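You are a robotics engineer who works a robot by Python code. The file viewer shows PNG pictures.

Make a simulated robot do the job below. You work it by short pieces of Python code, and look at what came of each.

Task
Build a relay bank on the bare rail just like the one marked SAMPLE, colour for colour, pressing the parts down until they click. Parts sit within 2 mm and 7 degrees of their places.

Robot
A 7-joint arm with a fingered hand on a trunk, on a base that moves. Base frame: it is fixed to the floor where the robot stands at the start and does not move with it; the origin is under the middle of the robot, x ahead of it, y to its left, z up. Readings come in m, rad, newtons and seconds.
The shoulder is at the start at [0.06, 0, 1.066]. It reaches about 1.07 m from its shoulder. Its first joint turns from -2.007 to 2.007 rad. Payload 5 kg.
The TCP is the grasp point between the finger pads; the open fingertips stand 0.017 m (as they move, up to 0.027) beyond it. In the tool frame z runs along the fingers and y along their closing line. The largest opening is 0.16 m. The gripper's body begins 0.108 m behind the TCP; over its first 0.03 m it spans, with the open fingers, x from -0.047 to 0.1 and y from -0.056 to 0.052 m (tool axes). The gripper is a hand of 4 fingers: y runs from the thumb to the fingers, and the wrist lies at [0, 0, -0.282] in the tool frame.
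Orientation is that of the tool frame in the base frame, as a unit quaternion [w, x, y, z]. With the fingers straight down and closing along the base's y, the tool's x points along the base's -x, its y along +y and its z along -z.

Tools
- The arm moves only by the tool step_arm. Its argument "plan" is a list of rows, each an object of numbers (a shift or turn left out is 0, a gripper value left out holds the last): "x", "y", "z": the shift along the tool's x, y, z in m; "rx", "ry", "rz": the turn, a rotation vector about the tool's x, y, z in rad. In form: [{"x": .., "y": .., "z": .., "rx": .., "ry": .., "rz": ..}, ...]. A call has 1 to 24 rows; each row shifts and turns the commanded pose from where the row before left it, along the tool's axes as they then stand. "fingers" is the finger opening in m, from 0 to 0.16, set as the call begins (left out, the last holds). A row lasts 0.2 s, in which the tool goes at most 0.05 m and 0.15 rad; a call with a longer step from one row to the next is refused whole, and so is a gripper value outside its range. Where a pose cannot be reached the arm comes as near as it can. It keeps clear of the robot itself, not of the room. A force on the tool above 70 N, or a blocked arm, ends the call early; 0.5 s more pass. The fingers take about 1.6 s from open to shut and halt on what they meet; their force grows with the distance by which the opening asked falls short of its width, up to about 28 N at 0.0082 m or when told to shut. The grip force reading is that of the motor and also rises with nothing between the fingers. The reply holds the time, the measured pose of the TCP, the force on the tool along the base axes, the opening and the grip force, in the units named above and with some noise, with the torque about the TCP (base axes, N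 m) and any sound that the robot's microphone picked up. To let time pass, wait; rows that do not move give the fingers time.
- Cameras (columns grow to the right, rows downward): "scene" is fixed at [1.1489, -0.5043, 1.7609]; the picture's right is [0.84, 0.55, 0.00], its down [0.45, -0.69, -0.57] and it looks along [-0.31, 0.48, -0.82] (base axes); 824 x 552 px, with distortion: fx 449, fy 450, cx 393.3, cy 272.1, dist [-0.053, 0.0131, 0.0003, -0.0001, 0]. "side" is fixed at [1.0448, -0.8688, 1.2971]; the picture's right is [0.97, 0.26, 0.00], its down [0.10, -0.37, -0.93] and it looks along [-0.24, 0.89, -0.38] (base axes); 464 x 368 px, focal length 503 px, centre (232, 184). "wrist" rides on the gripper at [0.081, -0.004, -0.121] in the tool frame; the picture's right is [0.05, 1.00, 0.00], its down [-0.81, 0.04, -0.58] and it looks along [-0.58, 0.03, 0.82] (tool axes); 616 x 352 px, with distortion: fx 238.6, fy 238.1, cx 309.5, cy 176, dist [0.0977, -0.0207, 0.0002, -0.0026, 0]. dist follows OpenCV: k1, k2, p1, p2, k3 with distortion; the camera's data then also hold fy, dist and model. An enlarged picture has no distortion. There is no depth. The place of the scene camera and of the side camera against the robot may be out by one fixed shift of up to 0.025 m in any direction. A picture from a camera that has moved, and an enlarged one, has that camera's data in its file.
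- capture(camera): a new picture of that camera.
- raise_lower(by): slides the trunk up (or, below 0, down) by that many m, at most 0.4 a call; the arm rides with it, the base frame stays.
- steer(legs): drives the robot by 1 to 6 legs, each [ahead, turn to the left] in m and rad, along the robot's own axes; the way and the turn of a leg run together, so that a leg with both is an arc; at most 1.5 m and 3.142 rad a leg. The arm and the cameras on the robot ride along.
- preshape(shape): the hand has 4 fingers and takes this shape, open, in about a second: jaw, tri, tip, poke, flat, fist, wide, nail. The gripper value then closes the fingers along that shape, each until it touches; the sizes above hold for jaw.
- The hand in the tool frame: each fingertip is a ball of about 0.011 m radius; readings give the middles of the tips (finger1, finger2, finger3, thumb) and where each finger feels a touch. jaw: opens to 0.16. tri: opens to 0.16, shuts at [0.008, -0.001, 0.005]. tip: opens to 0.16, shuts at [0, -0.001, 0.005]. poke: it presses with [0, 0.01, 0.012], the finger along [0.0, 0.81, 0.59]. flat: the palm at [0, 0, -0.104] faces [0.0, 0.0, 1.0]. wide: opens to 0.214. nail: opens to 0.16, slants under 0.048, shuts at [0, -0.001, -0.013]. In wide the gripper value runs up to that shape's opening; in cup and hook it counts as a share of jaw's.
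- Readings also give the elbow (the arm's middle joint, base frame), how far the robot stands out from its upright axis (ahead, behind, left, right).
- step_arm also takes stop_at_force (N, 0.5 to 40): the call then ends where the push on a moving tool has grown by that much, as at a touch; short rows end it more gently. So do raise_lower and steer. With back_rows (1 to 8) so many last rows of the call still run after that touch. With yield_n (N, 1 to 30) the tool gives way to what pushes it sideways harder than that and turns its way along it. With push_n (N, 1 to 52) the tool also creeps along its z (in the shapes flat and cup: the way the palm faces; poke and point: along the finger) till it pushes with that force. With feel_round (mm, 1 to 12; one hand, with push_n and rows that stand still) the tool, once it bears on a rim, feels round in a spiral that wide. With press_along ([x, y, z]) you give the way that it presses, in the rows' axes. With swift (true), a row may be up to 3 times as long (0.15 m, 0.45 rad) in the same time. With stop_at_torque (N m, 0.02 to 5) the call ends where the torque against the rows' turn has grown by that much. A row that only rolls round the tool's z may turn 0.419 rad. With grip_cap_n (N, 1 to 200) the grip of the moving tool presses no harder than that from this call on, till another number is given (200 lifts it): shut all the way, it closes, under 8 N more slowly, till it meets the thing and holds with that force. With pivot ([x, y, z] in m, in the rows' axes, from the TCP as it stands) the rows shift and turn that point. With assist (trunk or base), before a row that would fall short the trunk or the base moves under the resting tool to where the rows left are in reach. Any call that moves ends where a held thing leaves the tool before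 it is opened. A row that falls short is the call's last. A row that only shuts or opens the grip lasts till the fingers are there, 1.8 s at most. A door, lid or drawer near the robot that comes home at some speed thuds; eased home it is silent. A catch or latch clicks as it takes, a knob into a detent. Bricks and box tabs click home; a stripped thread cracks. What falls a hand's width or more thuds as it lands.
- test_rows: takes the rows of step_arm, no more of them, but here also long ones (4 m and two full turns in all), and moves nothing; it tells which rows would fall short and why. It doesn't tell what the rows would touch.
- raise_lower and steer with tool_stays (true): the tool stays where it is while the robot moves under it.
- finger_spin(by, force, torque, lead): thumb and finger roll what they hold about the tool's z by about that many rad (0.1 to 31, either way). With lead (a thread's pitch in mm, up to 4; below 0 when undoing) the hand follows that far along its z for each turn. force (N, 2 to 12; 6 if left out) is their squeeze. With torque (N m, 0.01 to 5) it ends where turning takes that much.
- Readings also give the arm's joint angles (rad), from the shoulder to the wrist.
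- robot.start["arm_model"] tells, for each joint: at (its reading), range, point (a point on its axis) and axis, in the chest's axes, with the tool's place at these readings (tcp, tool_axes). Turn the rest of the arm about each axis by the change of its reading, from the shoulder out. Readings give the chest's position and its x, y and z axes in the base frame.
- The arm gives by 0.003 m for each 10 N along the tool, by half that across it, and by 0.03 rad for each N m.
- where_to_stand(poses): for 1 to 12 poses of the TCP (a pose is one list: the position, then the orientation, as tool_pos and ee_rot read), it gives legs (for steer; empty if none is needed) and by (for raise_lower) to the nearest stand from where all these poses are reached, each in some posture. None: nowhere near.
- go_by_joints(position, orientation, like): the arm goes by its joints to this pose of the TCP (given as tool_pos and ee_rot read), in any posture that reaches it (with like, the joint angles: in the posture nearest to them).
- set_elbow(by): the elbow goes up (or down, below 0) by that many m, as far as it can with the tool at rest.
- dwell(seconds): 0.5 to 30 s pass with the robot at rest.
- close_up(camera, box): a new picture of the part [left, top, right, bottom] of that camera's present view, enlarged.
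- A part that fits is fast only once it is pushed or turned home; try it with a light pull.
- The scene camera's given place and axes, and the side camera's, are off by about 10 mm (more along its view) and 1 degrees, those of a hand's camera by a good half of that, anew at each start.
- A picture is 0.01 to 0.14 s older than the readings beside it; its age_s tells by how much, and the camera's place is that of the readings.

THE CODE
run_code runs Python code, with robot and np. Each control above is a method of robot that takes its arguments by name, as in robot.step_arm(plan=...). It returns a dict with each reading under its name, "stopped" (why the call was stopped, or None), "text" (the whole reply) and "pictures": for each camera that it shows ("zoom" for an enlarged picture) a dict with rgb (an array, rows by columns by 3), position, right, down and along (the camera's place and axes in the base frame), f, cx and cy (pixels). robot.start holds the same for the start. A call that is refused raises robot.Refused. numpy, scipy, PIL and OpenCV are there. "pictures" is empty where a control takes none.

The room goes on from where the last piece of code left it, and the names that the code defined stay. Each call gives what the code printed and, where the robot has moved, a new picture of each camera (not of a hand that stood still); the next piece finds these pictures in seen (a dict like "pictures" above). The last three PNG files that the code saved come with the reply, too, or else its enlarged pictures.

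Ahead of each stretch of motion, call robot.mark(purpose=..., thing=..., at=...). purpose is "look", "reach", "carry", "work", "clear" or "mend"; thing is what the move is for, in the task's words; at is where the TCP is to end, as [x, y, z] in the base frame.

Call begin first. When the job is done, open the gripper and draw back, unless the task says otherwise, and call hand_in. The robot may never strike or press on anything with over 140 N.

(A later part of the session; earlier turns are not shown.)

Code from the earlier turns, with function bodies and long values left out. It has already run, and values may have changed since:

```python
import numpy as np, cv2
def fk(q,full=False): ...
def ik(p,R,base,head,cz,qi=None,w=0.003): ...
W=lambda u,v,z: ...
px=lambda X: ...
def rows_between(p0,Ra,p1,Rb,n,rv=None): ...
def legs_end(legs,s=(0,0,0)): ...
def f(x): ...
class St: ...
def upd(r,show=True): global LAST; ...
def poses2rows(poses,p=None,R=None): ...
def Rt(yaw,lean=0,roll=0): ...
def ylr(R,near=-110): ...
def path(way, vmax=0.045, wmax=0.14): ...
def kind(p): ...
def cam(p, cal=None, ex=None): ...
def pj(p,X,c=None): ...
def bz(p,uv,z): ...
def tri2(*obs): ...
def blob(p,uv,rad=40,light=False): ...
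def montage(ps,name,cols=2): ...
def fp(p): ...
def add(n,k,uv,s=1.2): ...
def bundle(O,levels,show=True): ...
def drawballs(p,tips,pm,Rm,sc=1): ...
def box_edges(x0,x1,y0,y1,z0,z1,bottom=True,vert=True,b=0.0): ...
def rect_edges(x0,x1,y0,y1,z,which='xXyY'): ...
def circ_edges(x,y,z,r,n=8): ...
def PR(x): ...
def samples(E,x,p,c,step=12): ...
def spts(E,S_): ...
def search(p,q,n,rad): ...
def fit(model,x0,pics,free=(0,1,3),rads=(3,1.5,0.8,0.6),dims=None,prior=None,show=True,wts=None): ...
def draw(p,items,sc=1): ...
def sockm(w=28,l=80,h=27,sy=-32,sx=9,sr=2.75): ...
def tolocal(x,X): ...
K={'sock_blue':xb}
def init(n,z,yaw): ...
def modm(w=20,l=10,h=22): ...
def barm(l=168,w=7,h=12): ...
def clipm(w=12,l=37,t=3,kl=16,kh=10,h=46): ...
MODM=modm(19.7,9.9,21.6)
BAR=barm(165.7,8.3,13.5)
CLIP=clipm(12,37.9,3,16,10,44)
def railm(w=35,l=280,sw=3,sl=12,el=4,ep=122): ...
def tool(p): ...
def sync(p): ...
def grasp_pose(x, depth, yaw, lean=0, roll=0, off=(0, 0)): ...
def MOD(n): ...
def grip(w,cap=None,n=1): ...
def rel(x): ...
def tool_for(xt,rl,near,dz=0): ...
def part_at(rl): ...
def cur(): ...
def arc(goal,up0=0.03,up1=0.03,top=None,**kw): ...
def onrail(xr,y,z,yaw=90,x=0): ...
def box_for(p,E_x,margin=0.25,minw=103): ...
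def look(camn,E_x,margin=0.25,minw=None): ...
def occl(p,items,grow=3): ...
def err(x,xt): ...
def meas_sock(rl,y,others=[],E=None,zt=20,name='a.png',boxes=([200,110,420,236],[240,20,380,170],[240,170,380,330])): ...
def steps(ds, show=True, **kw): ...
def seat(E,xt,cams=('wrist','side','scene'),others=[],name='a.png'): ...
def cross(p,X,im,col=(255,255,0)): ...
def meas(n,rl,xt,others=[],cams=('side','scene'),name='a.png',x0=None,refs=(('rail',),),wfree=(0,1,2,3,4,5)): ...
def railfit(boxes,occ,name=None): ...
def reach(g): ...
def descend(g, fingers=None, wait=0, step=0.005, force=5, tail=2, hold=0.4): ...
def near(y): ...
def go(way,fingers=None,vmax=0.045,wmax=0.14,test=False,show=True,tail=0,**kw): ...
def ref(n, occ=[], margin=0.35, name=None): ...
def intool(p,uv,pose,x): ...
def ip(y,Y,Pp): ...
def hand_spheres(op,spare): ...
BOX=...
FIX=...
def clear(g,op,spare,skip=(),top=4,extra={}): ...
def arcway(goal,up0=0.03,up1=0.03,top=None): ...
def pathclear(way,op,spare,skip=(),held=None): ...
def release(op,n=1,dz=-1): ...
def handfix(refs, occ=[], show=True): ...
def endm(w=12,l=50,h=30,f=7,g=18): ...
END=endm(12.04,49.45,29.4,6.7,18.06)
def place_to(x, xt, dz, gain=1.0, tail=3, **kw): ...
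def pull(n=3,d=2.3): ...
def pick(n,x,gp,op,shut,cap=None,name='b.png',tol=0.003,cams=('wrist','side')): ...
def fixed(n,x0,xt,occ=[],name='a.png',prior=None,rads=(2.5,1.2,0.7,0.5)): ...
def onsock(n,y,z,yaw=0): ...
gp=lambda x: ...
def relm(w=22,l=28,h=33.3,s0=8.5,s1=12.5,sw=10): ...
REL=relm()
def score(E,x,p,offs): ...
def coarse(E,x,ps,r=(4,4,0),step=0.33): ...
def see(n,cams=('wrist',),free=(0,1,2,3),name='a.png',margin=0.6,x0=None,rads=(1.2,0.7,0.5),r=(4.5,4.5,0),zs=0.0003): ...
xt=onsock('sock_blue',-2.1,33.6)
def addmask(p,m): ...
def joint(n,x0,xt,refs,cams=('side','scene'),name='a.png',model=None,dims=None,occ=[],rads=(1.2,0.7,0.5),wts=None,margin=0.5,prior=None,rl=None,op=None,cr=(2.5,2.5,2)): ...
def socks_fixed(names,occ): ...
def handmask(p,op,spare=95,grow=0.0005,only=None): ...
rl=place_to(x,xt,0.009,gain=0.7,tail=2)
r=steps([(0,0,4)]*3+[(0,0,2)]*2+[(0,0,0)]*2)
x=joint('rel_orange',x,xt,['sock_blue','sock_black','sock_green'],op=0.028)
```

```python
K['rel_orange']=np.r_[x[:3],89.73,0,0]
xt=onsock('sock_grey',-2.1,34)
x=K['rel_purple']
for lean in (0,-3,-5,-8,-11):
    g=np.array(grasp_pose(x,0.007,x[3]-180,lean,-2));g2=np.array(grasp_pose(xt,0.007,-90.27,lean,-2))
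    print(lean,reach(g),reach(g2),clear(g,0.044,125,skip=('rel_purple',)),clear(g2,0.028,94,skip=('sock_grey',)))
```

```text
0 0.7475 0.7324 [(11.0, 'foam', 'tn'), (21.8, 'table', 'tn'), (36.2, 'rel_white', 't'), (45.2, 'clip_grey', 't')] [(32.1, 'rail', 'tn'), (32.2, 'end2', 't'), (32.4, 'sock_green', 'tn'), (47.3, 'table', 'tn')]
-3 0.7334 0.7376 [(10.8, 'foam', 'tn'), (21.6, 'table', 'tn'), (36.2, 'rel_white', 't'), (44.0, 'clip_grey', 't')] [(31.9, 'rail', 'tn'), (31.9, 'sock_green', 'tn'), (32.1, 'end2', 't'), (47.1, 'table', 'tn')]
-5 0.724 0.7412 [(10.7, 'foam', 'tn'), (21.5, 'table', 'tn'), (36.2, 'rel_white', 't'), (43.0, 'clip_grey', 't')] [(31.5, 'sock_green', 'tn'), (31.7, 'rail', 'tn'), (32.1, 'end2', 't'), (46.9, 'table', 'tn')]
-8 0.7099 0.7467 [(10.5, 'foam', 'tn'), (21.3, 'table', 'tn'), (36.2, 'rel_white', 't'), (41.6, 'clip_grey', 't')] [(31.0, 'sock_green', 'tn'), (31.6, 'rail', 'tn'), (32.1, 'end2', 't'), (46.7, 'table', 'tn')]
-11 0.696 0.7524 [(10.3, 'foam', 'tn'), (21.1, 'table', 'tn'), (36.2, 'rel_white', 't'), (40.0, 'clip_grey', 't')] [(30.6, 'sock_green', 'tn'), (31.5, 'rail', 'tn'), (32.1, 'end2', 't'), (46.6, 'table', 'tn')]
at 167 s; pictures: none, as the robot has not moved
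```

```python
n='rel_purple'
gp=lambda x:np.array(grasp_pose(x,0.007,x[3]-180,-8,-2))
robot.mark(purpose='clear',thing='orange relay',at=list(W(0.9,-0.235,0.965)))
release(0.044,dz=-1.5)
g=gp(K[n]);g[2]+=0.022
way=arcway(g,0.035,0.025,top=1.0)
print(pathclear(way,0.044,125),[reach(q) for q in way]);t=go(way,test=True);print(t)
assert 'short' not in t or 'no row' in t.lower() or 'none' in t.lower()
robot.mark(purpose='reach',thing='purple relay',at=list(W(*gp(K[n])[:3])))
r=go(way,tail=2)
x=see(n,('wrist','side'))
print(gp(x)-cur())
```

```text
sync shift mm [-0.5 -0.9  1.2] pose [ 0.9002 -0.2346  0.929 ] [-90.37 -10.51  -2.29]
[(7.9, 'rel_orange', 'f2'), (12.4, 'rel_purple', 't'), (15.1, 'sock_blue', 'tn'), (32.5, 'foam', 'tn'), (33.9, 'end1', 'tn')] [0.7043, 0.67, 0.7114, 0.7103]
every row is in reach
fingertips at the last pose, as now bent (base frame): [[0.891, 0.298, 0.933], [0.839, 0.36, 0.921], [0.834, 0.278, 0.926], [0.82, 0.418, 0.92]]
t 171.0 uvz [0.911  0.0974 0.9252] meas-cmd mm [ 0.9  0.  -2.2] rot mrad [2.4 7.9 0.3] F [0.9, -0.1, 0.3] M [0.04, 0.02, 0.03] open 0.0455 grip 0.0 stop None
   q [-0.625, 1.042, -0.4, 1.065, 0.01, 1.147, 1.452] chest z 1.1863 tips [[0.0302, 0.1255, -0.0145], [0.0002, 0.0337, 0.0071], [-0.0297, 0.1248, -0.0146], [0.0004, -0.0349, 0.0042]]
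    ['mean force: [0.41, 0.21, -0.01]', "joints allow a turn about the tool's z of: [2.094, -4.887]"]
sync shift mm [ 0.   0.5 -1.7] pose [0.9101 0.0979 0.9257] [-180.28   -7.64   -1.79]
fit [0.9113 0.098  0.9069] [-0.04  0.    0.  ] dims None sd [0.08 0.02 0.19 0.15] n [107] inl 0.87
rel_purple moved [ 0.55 -0.36 -0.52  0.26  0.    0.  ]
[ 0.0005 -0.0008 -0.0209  0.2371 -0.3567 -0.2092]
at 171 s; pictures: scene, wrist, side, a.png
```

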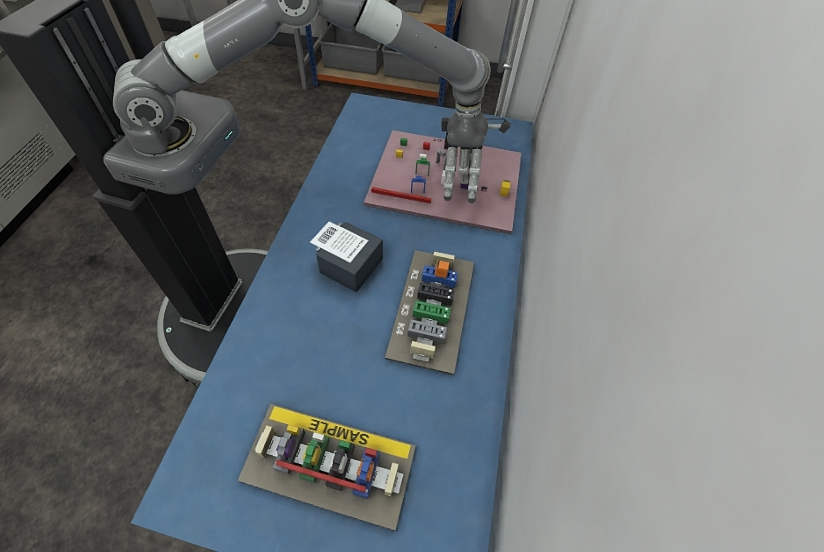

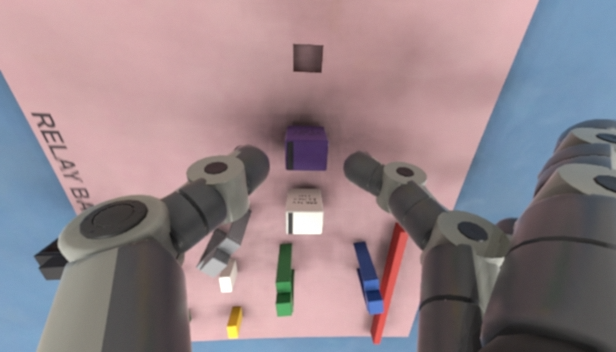

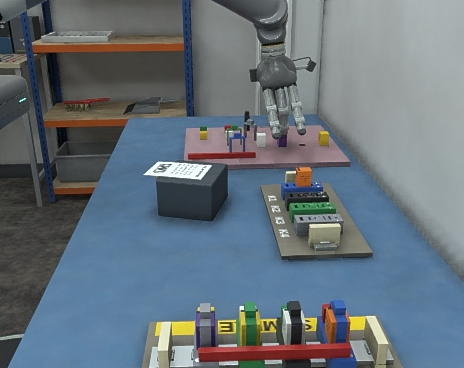

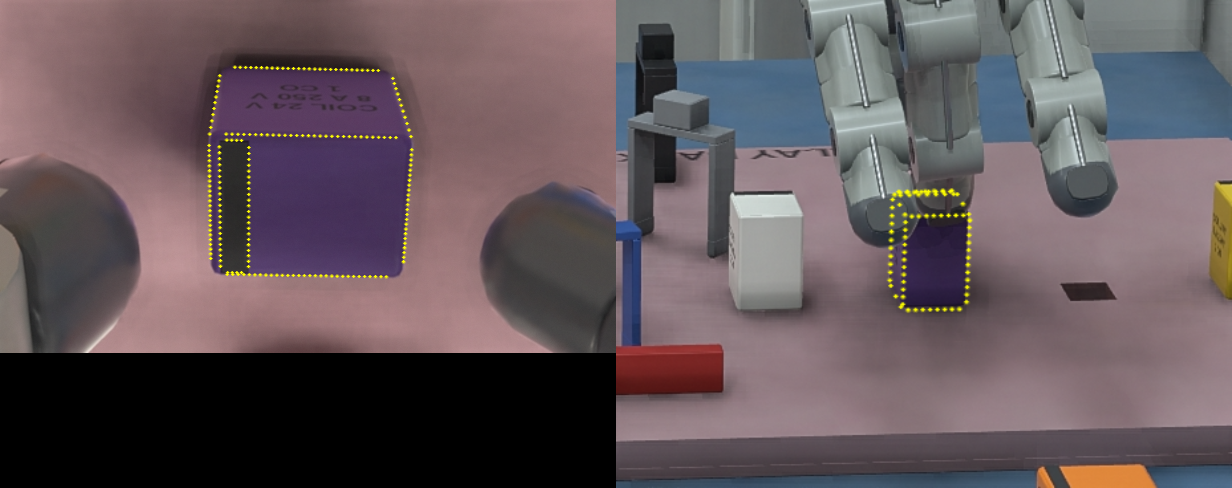

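```python
x,rl=pick(n,x,gp,0.044,0.015)
```

```text
t 172.6 uvz [0.9108 0.0979 0.9047] meas-cmd mm [ 0.2  0.9 -0.1] rot mrad [-1.5 -5.1 -4.3] F [-0.3, 0.8, -0.3] M [0.0, 0.01, 0.01] open 0.0455 grip 0.1 stop None
   q [-0.628, 1.065, -0.398, 1.079, 0.028, 1.093, 1.473] chest z 1.1863 tips [[0.0302, 0.1255, -0.0145], [0.0002, 0.0337, 0.0071], [-0.0297, 0.1248, -0.0146], [0.0004, -0.0349, 0.0042]]
    ['mean force: [-0.26, -0.19, -0.14]', "joints allow a turn about the tool's z of: [2.094, -4.887]"]
sync shift mm [-0.4 -0.4  0.1] pose [0.9102 0.0966 0.9049] [-180.27   -8.25   -2.29]
fit [0.911  0.0975 0.9068] [-0.23  0.    0.  ] dims None sd [0.07 0.02 0.15 0.14] n [104] inl 0.89
rel_purple moved [-0.31 -0.55 -0.61 -0.19  0.    0.  ]
to go [ 0.0001 -0.0001 -0.0001  0.0403  0.2477  0.2876]
t 174.3 uvz [0.9108 0.098  0.9046] meas-cmd mm [ 0.5  1.5 -0.2] rot mrad [1.8 0.6 0.5] F [-0.4, 0.4, -0.4] M [0.03, -0.03, -0.02] open 0.026 grip 27.9 stop None
   q [-0.628, 1.065, -0.398, 1.079, 0.028, 1.093, 1.471] chest z 1.1863 tips [[0.0294, 0.1032, -0.0007], [0.0001, 0.0218, 0.0052], [-0.03, 0.1064, 0.0001], [0.0001, -0.024, 0.0034]]
    ['mean force: [-0.08, 0.23, -0.03]', 'touch: [-, [-0.0007, 0.0139, 0.0053], -, [-0.0002, -0.0139, 0.0029]]', "joints allow a turn about the tool's z of: [2.094, -4.887]"]
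sync shift mm [0.  0.1 0.1] pose [0.9103 0.0966 0.9049] [-180.27   -8.25   -2.28]
fit [0.9108 0.0972 0.908 ] [-0.24 -0.58 -0.12] dims None sd [0.12 0.03 0.21 0.17 0.17 0.15] n [103] inl 0.9
rel_purple moved [-0.15 -0.31  1.28 -0.01 -0.58 -0.12]
(array([ 0.001 , -0.0005, -0.0031]), array([[ 0.99  , -0.002 ,  0.1413],
       [-0.0062, -0.9996,  0.0292],
       [ 0.1412, -0.0298, -0.9895]]))
at 174 s; pictures: scene, wrist, side, b.png
```

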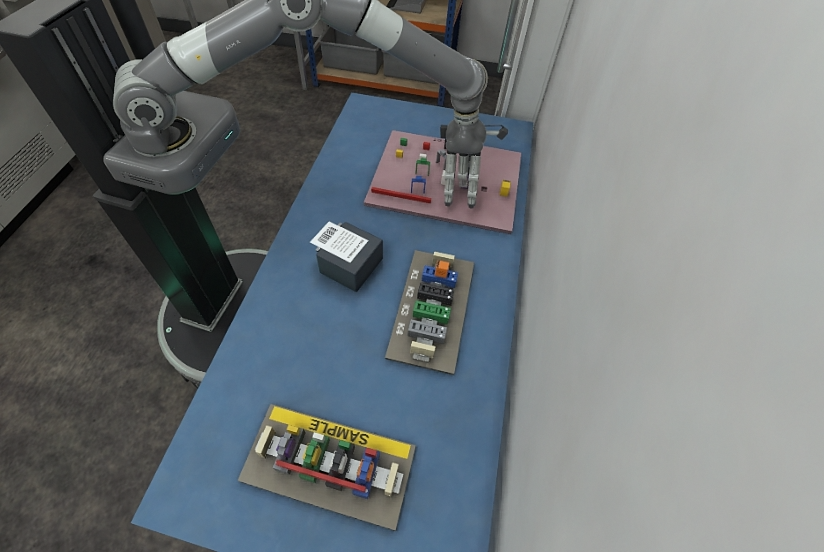

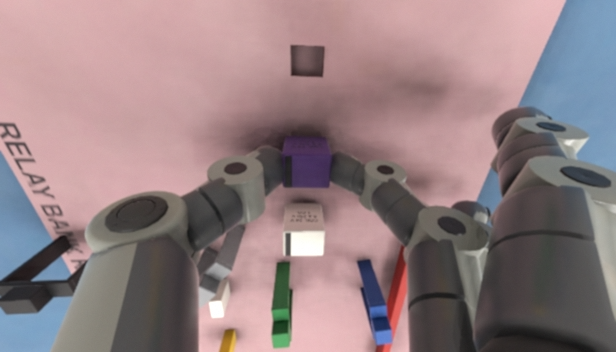

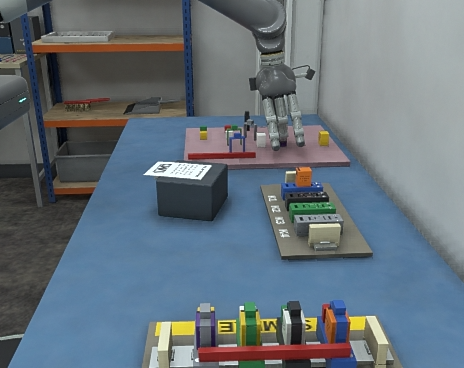

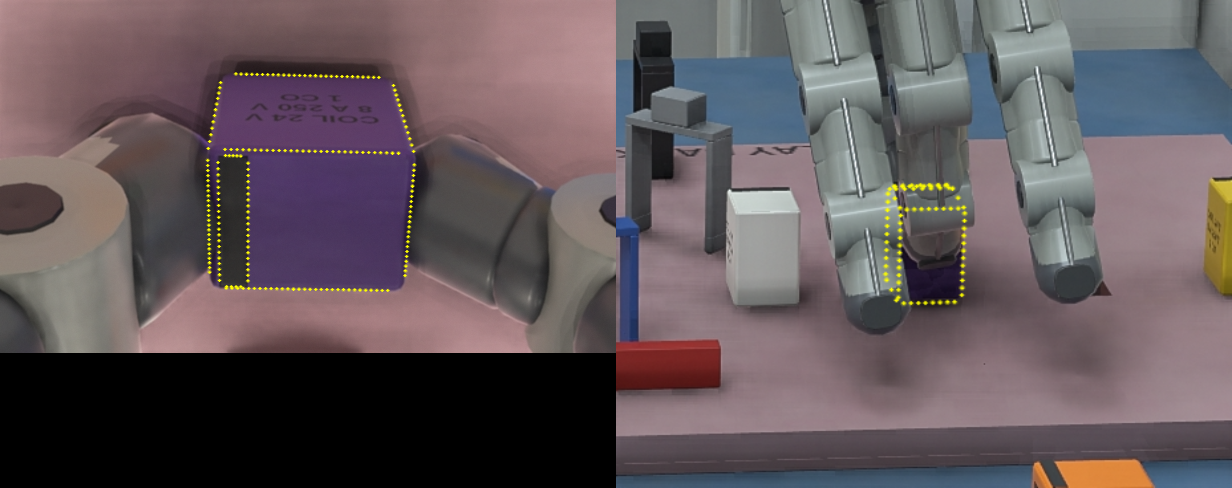

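```python
def carry(n,rl,xt,nearyaw,dz,up0=0.04,up1=0.05,top=1.02,op=0.028,spare=94,name='',tail=4,go_=True,skip=()):
    g=tool_for(xt,rl,nearyaw,dz);way=arcway(g,up0,up1,top=top)
    pc=pathclear(way,op,spare,skip=(n,)+tuple(skip));print('goal',np.round(g,4),pc,[reach(q) for q in way])
    t=go(way,test=True);print(t[:300])
    if not go_: return way
    assert 'every row is in reach' in t and pc[0][0]>2
    robot.mark(purpose='carry',thing=name,at=list(W(*tool_for(xt,rl,nearyaw,0)[:3])))
    return go(way,tail=tail)
xt=onsock('sock_grey',-2.1,33.8)
r=carry(n,rl,xt,-90,0.0125,name='purple relay')
x=joint(n,None,xt,['sock_grey','sock_green'],rl=rl,op=0.028,occ=[(END,K['end2'])])
```

```text
goal [  0.9006  -0.3841   0.9419 -90.3854  -8.1237  -1.6917] [(15.9, 'foam', 'tn'), (22.3, 'sock_grey', 'tn'), (26.7, 'table', 'tn'), (33.5, 'rel_white', 't'), (37.1, 'sock_green', 'tn')] [0.7103, 0.6772, 0.7523, 0.7482]
every row is in reach
fingertips at the last pose, as now bent (base frame): [[1.068, -0.009, 0.948], [0.999, -0.063, 0.937], [1.09, -0.064, 0.94], [0.957, -0.077, 0.937]]
t 178.3 uvz [ 0.9065 -0.3855  0.939 ] meas-cmd mm [ 5.9 -1.4 -2.9] rot mrad [ 4.  -0.2 -1. ] F [0.3, 0.5, -1.0] M [-0.03, -0.01, 0.01] open 0.0258 grip 28.1 stop None
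   q [0.321, 1.136, 0.005, 0.775, -0.288, 1.494, -0.869] chest z 1.1863 tips [[0.0297, 0.1001, 0.0027], [0.0001, 0.0218, 0.0052], [-0.0306, 0.0948, 0.0037], [0.0001, -0.024, 0.0034]]
    ['mean force: [0.02, 0.14, -0.44]', 'touch: [-, [0.0, 0.014, 0.0051], -, [0.0001, -0.0144, 0.0032]]', "joints allow a turn about the tool's z of: [4.189, -2.269]"]
sync shift mm [ 3.8 -0.1 -2.9] pose [ 0.9044 -0.3842  0.939 ] [-90.42  -8.21  -1.85]
handfix [-1.2  -0.93 -1.45 -0.04  1.08 -0.07]
fit [ 0.9052 -0.3824  0.9434] [89.61 -0.07 -0.14] dims None sd [0.03 0.06 0.06 0.2  0.18 0.16] n [109, 52, 15] inl 0.91
predicted err [ 5.08  1.57 11.51 -0.02 -1.   -0.09] 
joint err [ 5.16  1.07 10.87 -0.12 -0.07 -0.14]
at 178 s; pictures: scene, wrist, side, a.png
```

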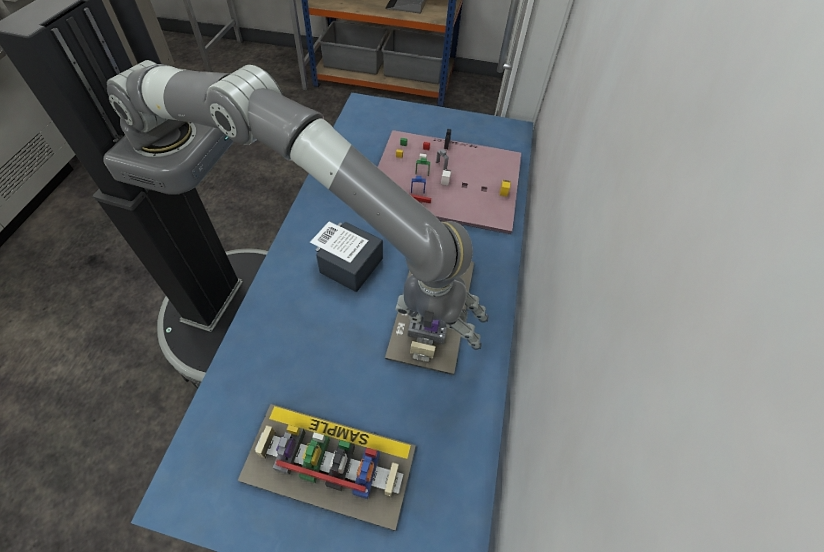

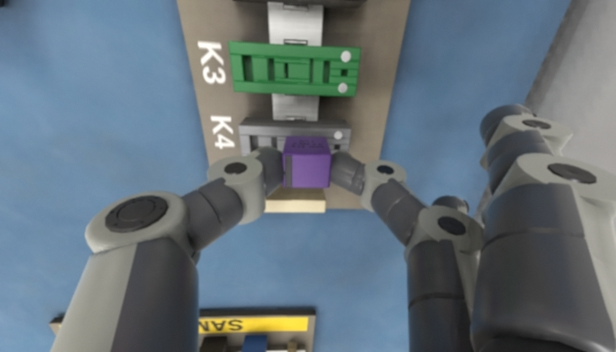

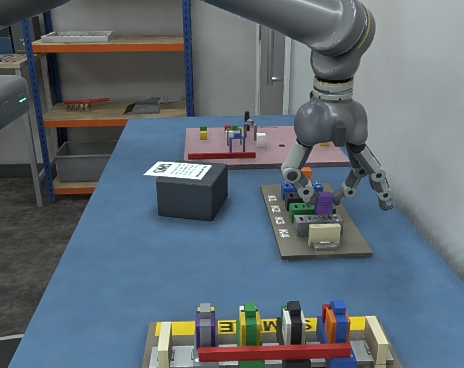

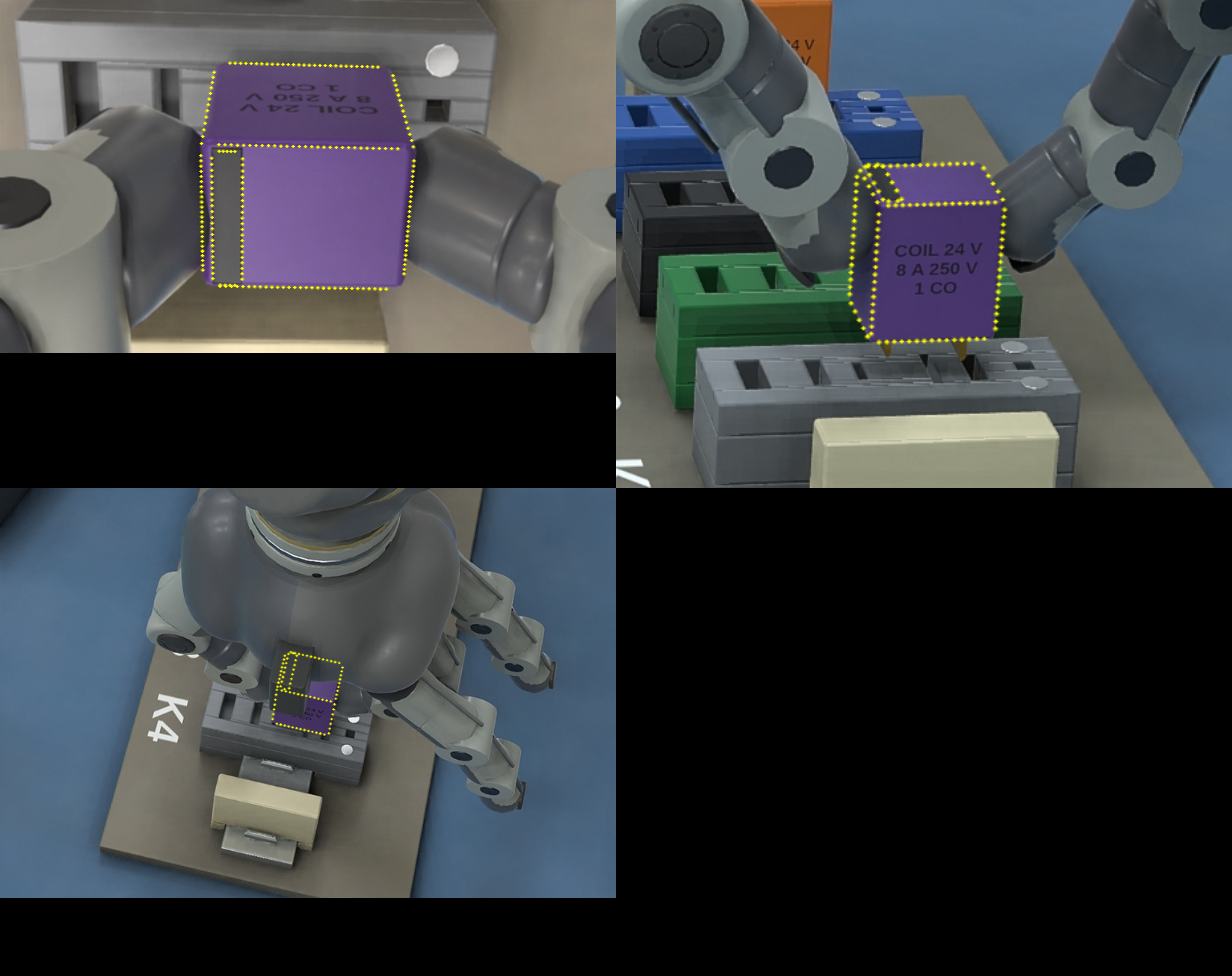

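```python
e=err(x,xt);rl=rel(x)
r=steps([(-e[0]*0.6,-e[1]*0.6,-0.5),(-e[0]*0.4,-e[1]*0.4,9.3-e[2]+0.5)]+[(0,0,0)]*3)
x=joint(n,None,xt,['sock_grey','sock_green'],rl=rl,op=0.028,occ=[(END,K['end2'])])
```

```text
t 179.4 uvz [ 0.9001 -0.3873  0.9376] meas-cmd mm [-0.4 -3.7 -1.8] rot mrad [17.2  5.9  7.8] F [-0.3, -0.7, -0.1] M [-0.01, 0.01, -0.03] open 0.0258 grip 28.2 stop None
   q [0.326, 1.121, 0.01, 0.81, -0.283, 1.471, -0.874] chest z 1.1863 tips [[0.0297, 0.1001, 0.0027], [0.0001, 0.0218, 0.0052], [-0.0306, 0.0948, 0.0037], [0.0001, -0.024, 0.0034]]
    ['mean force: [0.2, 0.16, -0.46]', 'touch: [-, [-0.0007, 0.0138, 0.0053], -, [0.0001, -0.0139, 0.0029]]', "joints allow a turn about the tool's z of: [4.363, -2.269]"]
sync shift mm [ 0.1 -2.6 -1.4] pose [ 0.9006 -0.3862  0.938 ] [-89.91  -8.3   -1.82]
handfix [ 0.26 -1.35 -0.92  0.01  1.71  0.02]
fit [ 0.8998 -0.3839  0.9418] [90.32 -0.22 -0.41] dims None sd [0.03 0.06 0.06 0.2  0.19 0.14] n [112, 53, 15] inl 0.92
predicted err [-0.18 -0.17  9.69  0.35 -0.59 -0.19] 
joint err [-0.18 -0.38  9.27  0.59 -0.22 -0.41]
at 179 s; pictures: scene, wrist, side, a.png
```

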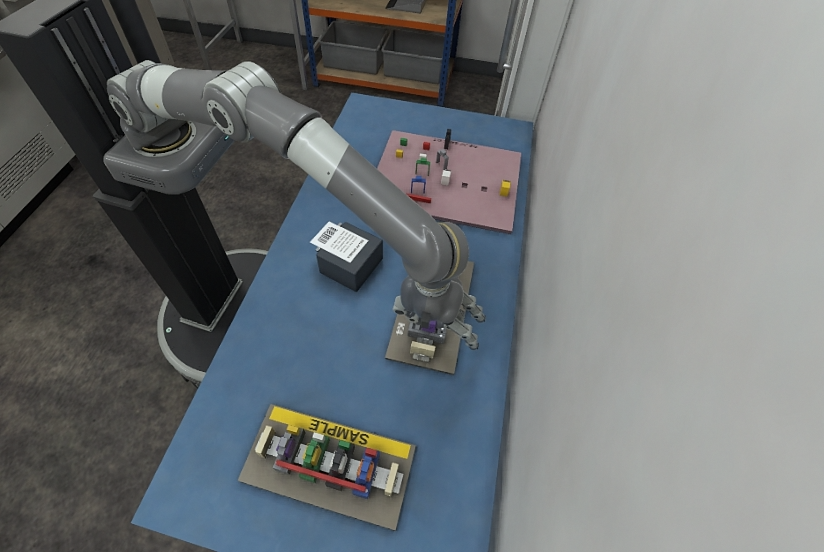

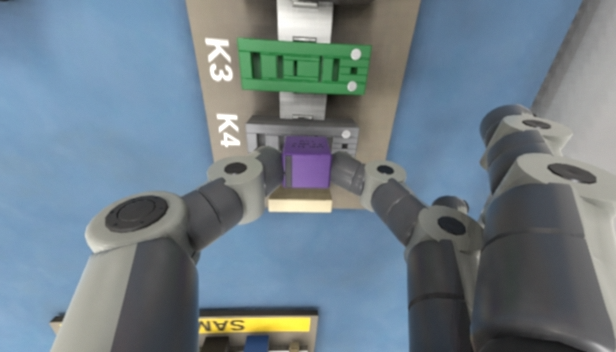

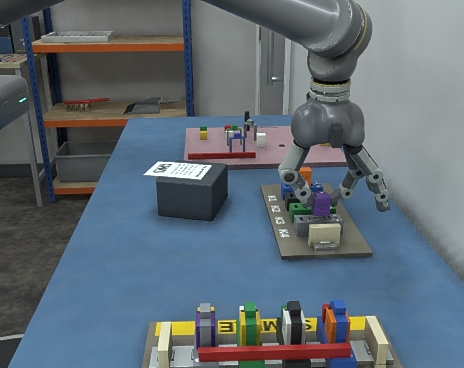

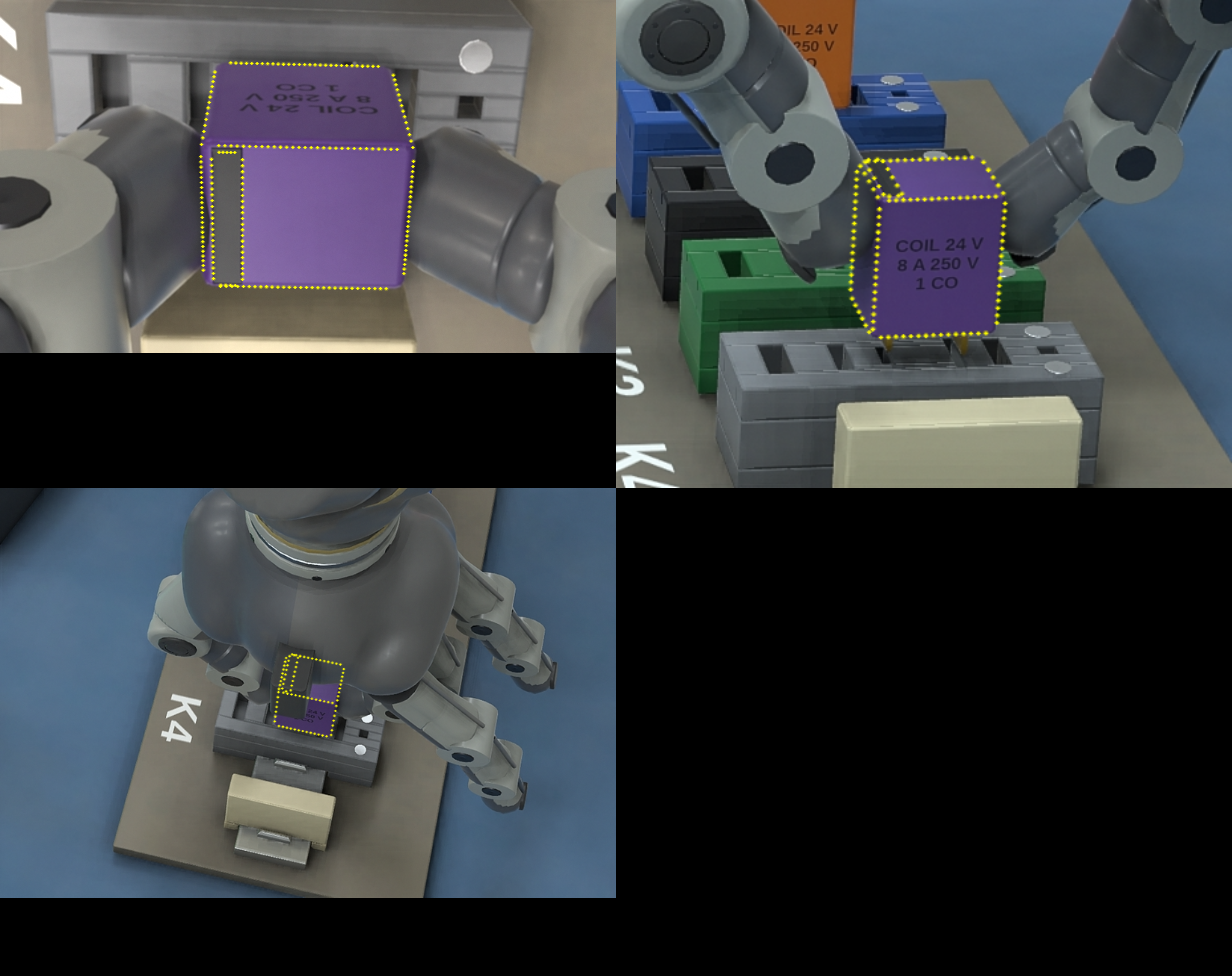

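```python
robot.mark(purpose='work',thing='purple relay',at=list(W(xt[0],xt[1],xt[2]-0.005)))
rl=rel(x)
r=steps([(0.15,0.35,-1),(0,0,-1.5),(0,0,-2)]+[(0,0,-2.3)]*9,stop_at_force=25)
x=fixed(n,xt,xt,occ=[(END,K['end2'])],prior={3:(xt[3],1.5),4:(0,1.5),5:(0,1.5)})
```

```text
t 182.1 uvz [ 0.8993 -0.3857  0.9265] meas-cmd mm [-1.2 -2.2 12. ] rot mrad [27.2  1.5 -2.2] F [0.1, -1.7, 22.3] M [0.0, 0.03, 0.01] open 0.0266 grip 28.3 stop None
   q [0.328, 1.129, 0.014, 0.829, -0.265, 1.429, -0.862] chest z 1.1856 tips [[0.0297, 0.1001, 0.0027], [0.0001, 0.0218, 0.0052], [-0.0305, 0.0937, 0.003], [0.0001, -0.0231, 0.0016]]
    ['touch: [-, [-0.0002, 0.014, 0.0053], -, [-0.0006, -0.0135, 0.0026]]', "joints allow a turn about the tool's z of: [4.363, -2.269]", 'heard: snap']
fit [ 0.8999 -0.3836  0.9325] [89.84  0.74 -0.25] dims None sd [0.13 0.27 0.14 0.4  0.42 0.28] n [56, 16] inl 0.87
fixed err [-0.12 -0.05 -0.07  0.11  0.74 -0.25]
sync shift mm [-1.6 -1.8 11.9] pose [ 0.8989 -0.3853  0.9264] [-89.93  -8.09  -2.37]
at 182 s; pictures: scene, wrist, side, a.png
```

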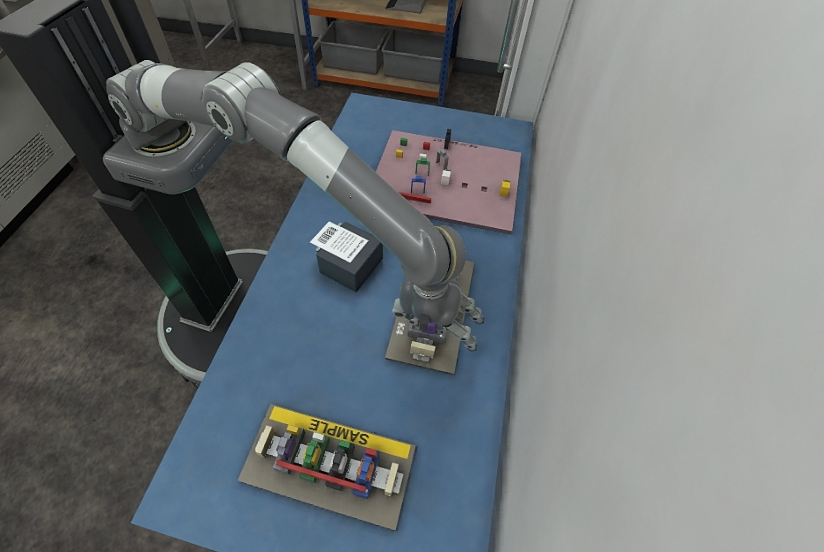

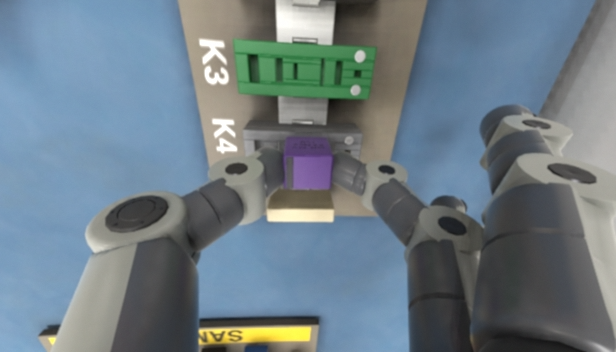

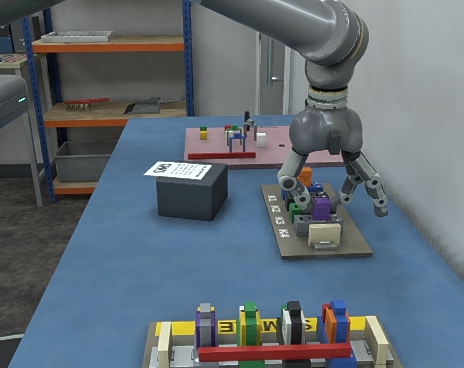

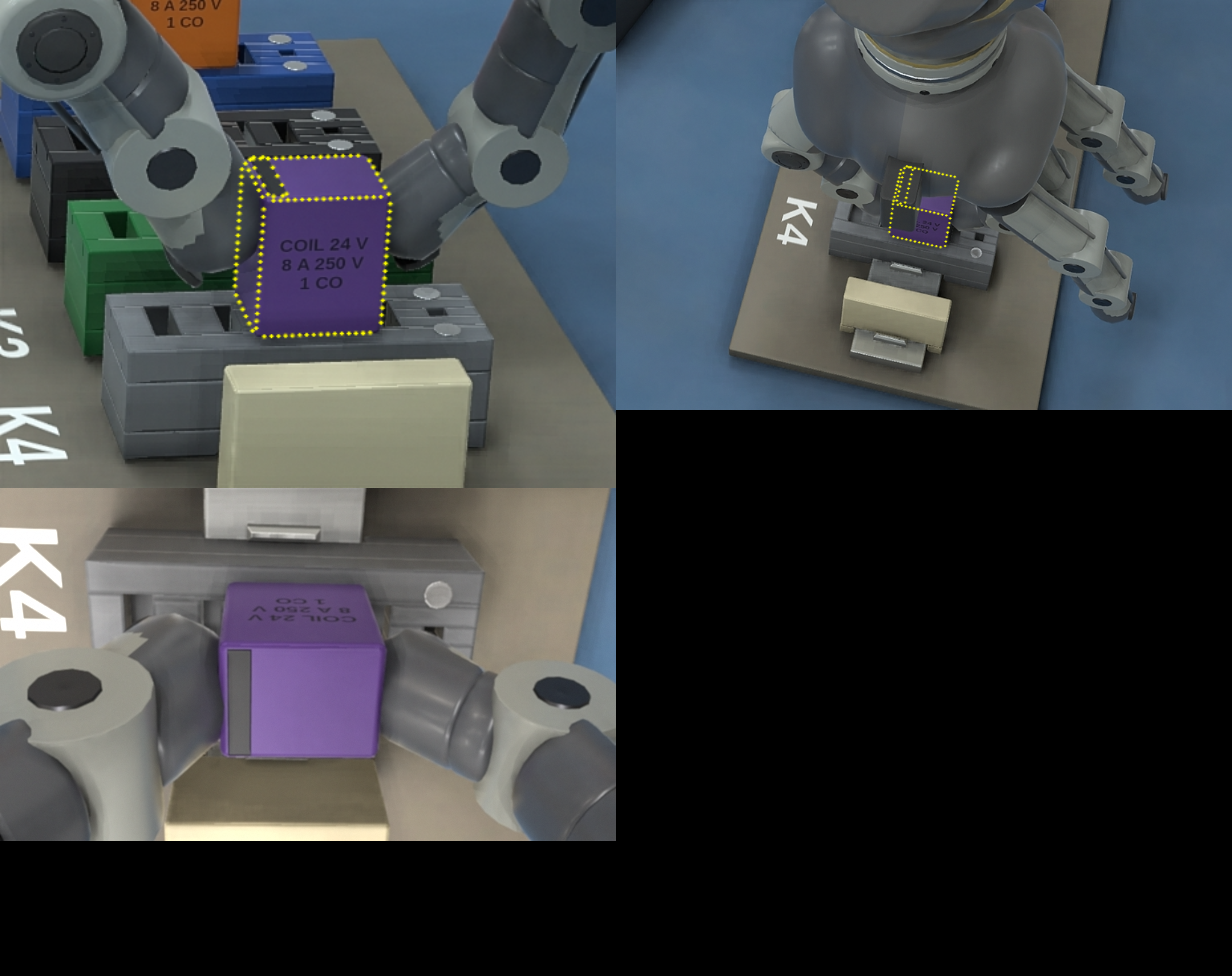

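```python
r=steps([(0,0,4)]*3+[(0,0,2.2)]*2+[(0,0,0)]*2)
x=fixed(n,xt,xt,occ=[(END,K['end2'])],prior={3:(xt[3],1.5),4:(0,1.5),5:(0,1.5)})
K[n]=np.r_[x[:3],89.73,0,0]
c=robot.capture(camera='wrist');print([k for k in c.keys()])
```

```text
t 183.6 uvz [ 0.8997 -0.3852  0.9278] meas-cmd mm [  0.8   0.1 -15. ] rot mrad [-0.3  8.8  2.6] F [4.3, 0.3, -5.4] M [0.04, -0.08, -0.02] open 0.0261 grip 28.2 stop None
   q [0.326, 1.122, 0.012, 0.831, -0.272, 1.442, -0.866] chest z 1.185 tips [[0.0297, 0.1001, 0.0027], [0.0001, 0.0218, 0.0052], [-0.0305, 0.0937, 0.003], [0.0001, -0.0232, 0.0028]]
    ['mean force: [4.01, -0.33, -5.0]', 'touch: [-, [0.0001, 0.0137, 0.0056], -, [-0.0004, -0.0143, 0.0031]]', "joints allow a turn about the tool's z of: [4.363, -2.269]"]
fit [ 0.9    -0.3833  0.9325] [89.81  0.42 -0.1 ] dims None sd [0.13 0.26 0.14 0.39 0.4  0.28] n [57, 16] inl 0.86
fixed err [-0.06  0.25 -0.1   0.08  0.42 -0.1 ]
sync shift mm [  0.    1.2 -14.2] pose [ 0.8989 -0.3841  0.9286] [-89.88  -8.29  -1.92]
['stopped', 'text', 'taken', 'pictures']
at 184 s; pictures: scene, wrist, side, a.png
```

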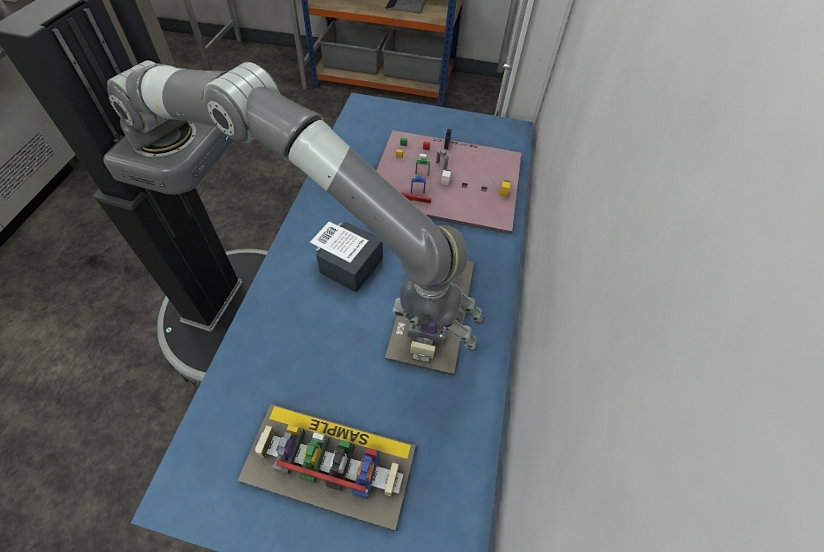

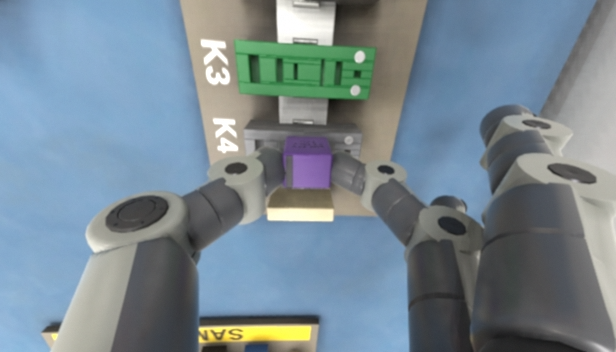

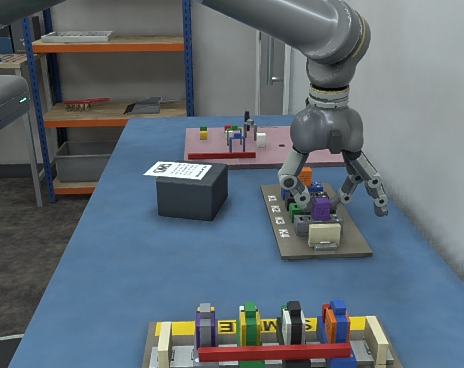

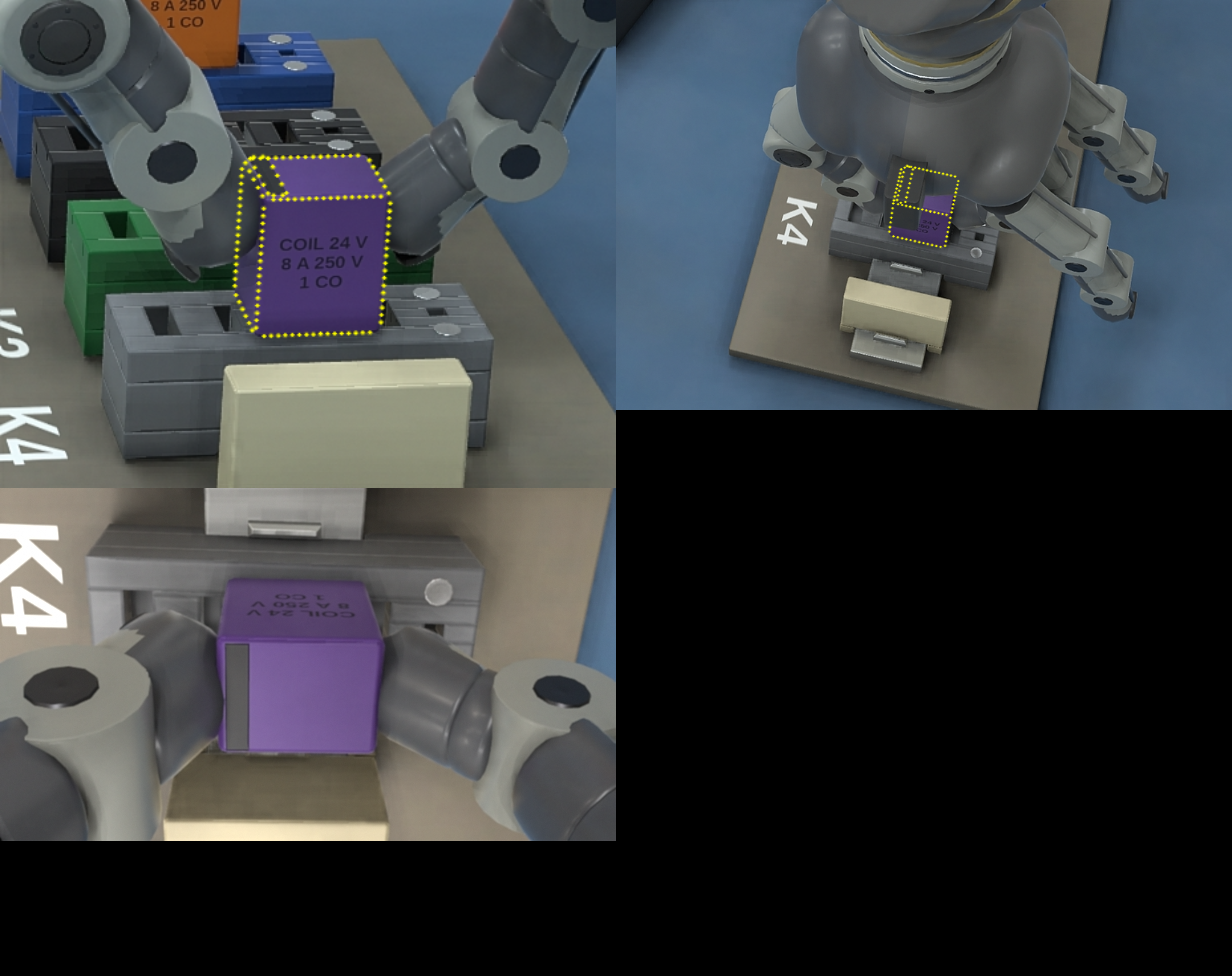

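```python
print(BOX);print(FIX)
A=np.array([e[0] for e in CLIP]+[e[1] for e in CLIP]);print([sorted(set(np.round(A[:,i],1))) for i in range(3)])
A=np.array([e[0] for e in REL]+[e[1] for e in REL]);print([sorted(set(np.round(A[:,i],1))) for i in range(3)])
A=np.array([e[0] for e in MODM]+[e[1] for e in MODM]);print([sorted(set(np.round(A[:,i],1))) for i in range(3)])
A=np.array([e[0] for e in BAR]+[e[1] for e in BAR]);print([sorted(set(np.round(A[:,i],1))) for i in range(3)])
x=K['clip_blue'];xt=onsock('sock_blue',-2.1,38.5,yaw=-180)
for lean in (0,-5,-10):
  for roll in (-2,-5):
    g=np.array(grasp_pose(x,0.007,x[3],lean,roll));g2=np.array(grasp_pose(xt,0.007,-90.27,lean,roll))
    print(lean,roll,reach(g),reach(g2),clear(g,0.054,125,skip=('clip_blue',),top=3),clear(g,0.038,94,skip=('clip_blue',),top=3),clear(g2,0.038,94,top=3))
ps=[look(c,[(CLIP,x),(CLIP,K['clip_green'])],0.4) for c in ('side','scene')]
montage([draw(q,[(CLIP,x)]) for q in ps]+[q['rgb'] for q in ps],'a.png')
```

```text
{'sock': [(14, 40, -27, 0)], 'rel': [(11, 14, -33, 0)], 'mod': [(10, 5, -22, 0)], 'end1': [(6.3, 24.7, -37, 0)], 'end2': [(6.3, 24.7, -37, 0)], 'bar': [(83, 4.2, -13.5, 0)], 'clip': [(6, 19, -44, 0), (6, 8, 0, 10)], 'rail': [(17.5, 140, -8, 0), (8, 132, 0, 4), (75, 150, -14, -8)]}
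{'box': (array([  0.6824,  -0.2376,   0.934 , -17.8913,   0.    ,   0.    ]), [(np.float64(56.324687778253455), np.float64(62.1249148465222), -80, 4)]), 'foam': (array([0.856 , 0.123 , 0.8738, 0.    , 0.    , 0.    ]), [(200, 160, -12, 0)]), 'wall': (array([1.185, 0.   , 2.   , 0.   , 0.   , 0.   ]), [(100, 2000, -2000, 0)]), 'table': (array([0.77 , 0.   , 0.863, 0.   , 0.   , 0.   ]), [(320, 900, -50, 0)])}
[[np.float64(-6.0), np.float64(6.0)], [np.float64(-19.0), np.float64(-8.0), np.float64(8.0), np.float64(19.0)], [np.float64(-44.0), np.float64(0.0), np.float64(10.0)]]
[[np.float64(-11.0), np.float64(-10.0), np.float64(10.0), np.float64(11.0)], [np.float64(-14.0), np.float64(8.5), np.float64(12.5), np.float64(14.0)], [np.float64(-33.3), np.float64(0.0), np.float64(0.4)]]
[[np.float64(-9.8), np.float64(9.8)], [np.float64(-5.0), np.float64(5.0)], [np.float64(-21.6), np.float64(0.0)]]
[[np.float64(-82.8), np.float64(82.8)], [np.float64(-4.2), np.float64(4.2)], [np.float64(-13.5), np.float64(0.0)]]
0 -2 0.6021 0.6964 [(15.2, 'bar', 'tn'), (21.6, 'foam', 'tn'), (28.6, 'rel_white', 'f2')] [(2.2, 'rel_white', 'f1'), (16.6, 'bar', 'tn'), (21.6, 'foam', 'tn')] [(4.3, 'rel_orange', 't'), (16.0, 'sock_blue', 'tn'), (33.6, 'end1', 't')]
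0 -5 0.5872 0.6815 [(14.2, 'bar', 'tn'), (19.4, 'foam', 'tn'), (29.8, 'rel_white', 'f2')] [(5.6, 'rel_white', 'f1'), (16.0, 'bar', 'tn'), (19.9, 'foam', 'tn')] [(4.3, 'rel_orange', 't'), (14.3, 'sock_blue', 'tn'), (32.8, 'end1', 't')]
-5 -2 0.6 0.7002 [(16.0, 'bar', 'tn'), (21.2, 'foam', 'tn'), (29.4, 'rel_white', 'f2')] [(4.1, 'rel_white', 'f1'), (17.5, 'bar', 'tn'), (21.2, 'foam', 'tn')] [(4.3, 'rel_orange', 't'), (15.6, 'sock_blue', 'tn'), (33.6, 'end1', 't')]
-5 -5 0.585 0.6854 [(15.4, 'bar', 'tn'), (19.0, 'foam', 'tn'), (29.8, 'table', 'tn')] [(7.8, 'rel_white', 'f1'), (17.1, 'bar', 'tn'), (19.5, 'foam', 'tn')] [(4.3, 'rel_orange', 't'), (13.9, 'sock_blue', 'tn'), (32.7, 'end1', 't')]
-10 -2 0.5988 0.7048 [(17.0, 'bar', 'tn'), (20.9, 'foam', 'tn'), (30.1, 'rel_white', 'f2')] [(6.1, 'rel_white', 'f1'), (18.5, 'bar', 'tn'), (20.9, 'foam', 'tn')] [(4.3, 'rel_orange', 't'), (15.3, 'sock_blue', 'tn'), (32.8, 'end1', 'tn')]
-10 -5 0.5838 0.6901 [(16.6, 'bar', 'tn'), (18.8, 'foam', 'tn'), (29.6, 'table', 'tn')] [(10.0, 'rel_white', 'f1'), (18.2, 'bar', 't'), (19.2, 'foam', 'tn')] [(4.3, 'rel_orange', 't'), (13.7, 'sock_blue', 'tn'), (32.0, 'end1', 'tn')]
at 184 s; pictures: a.png
```

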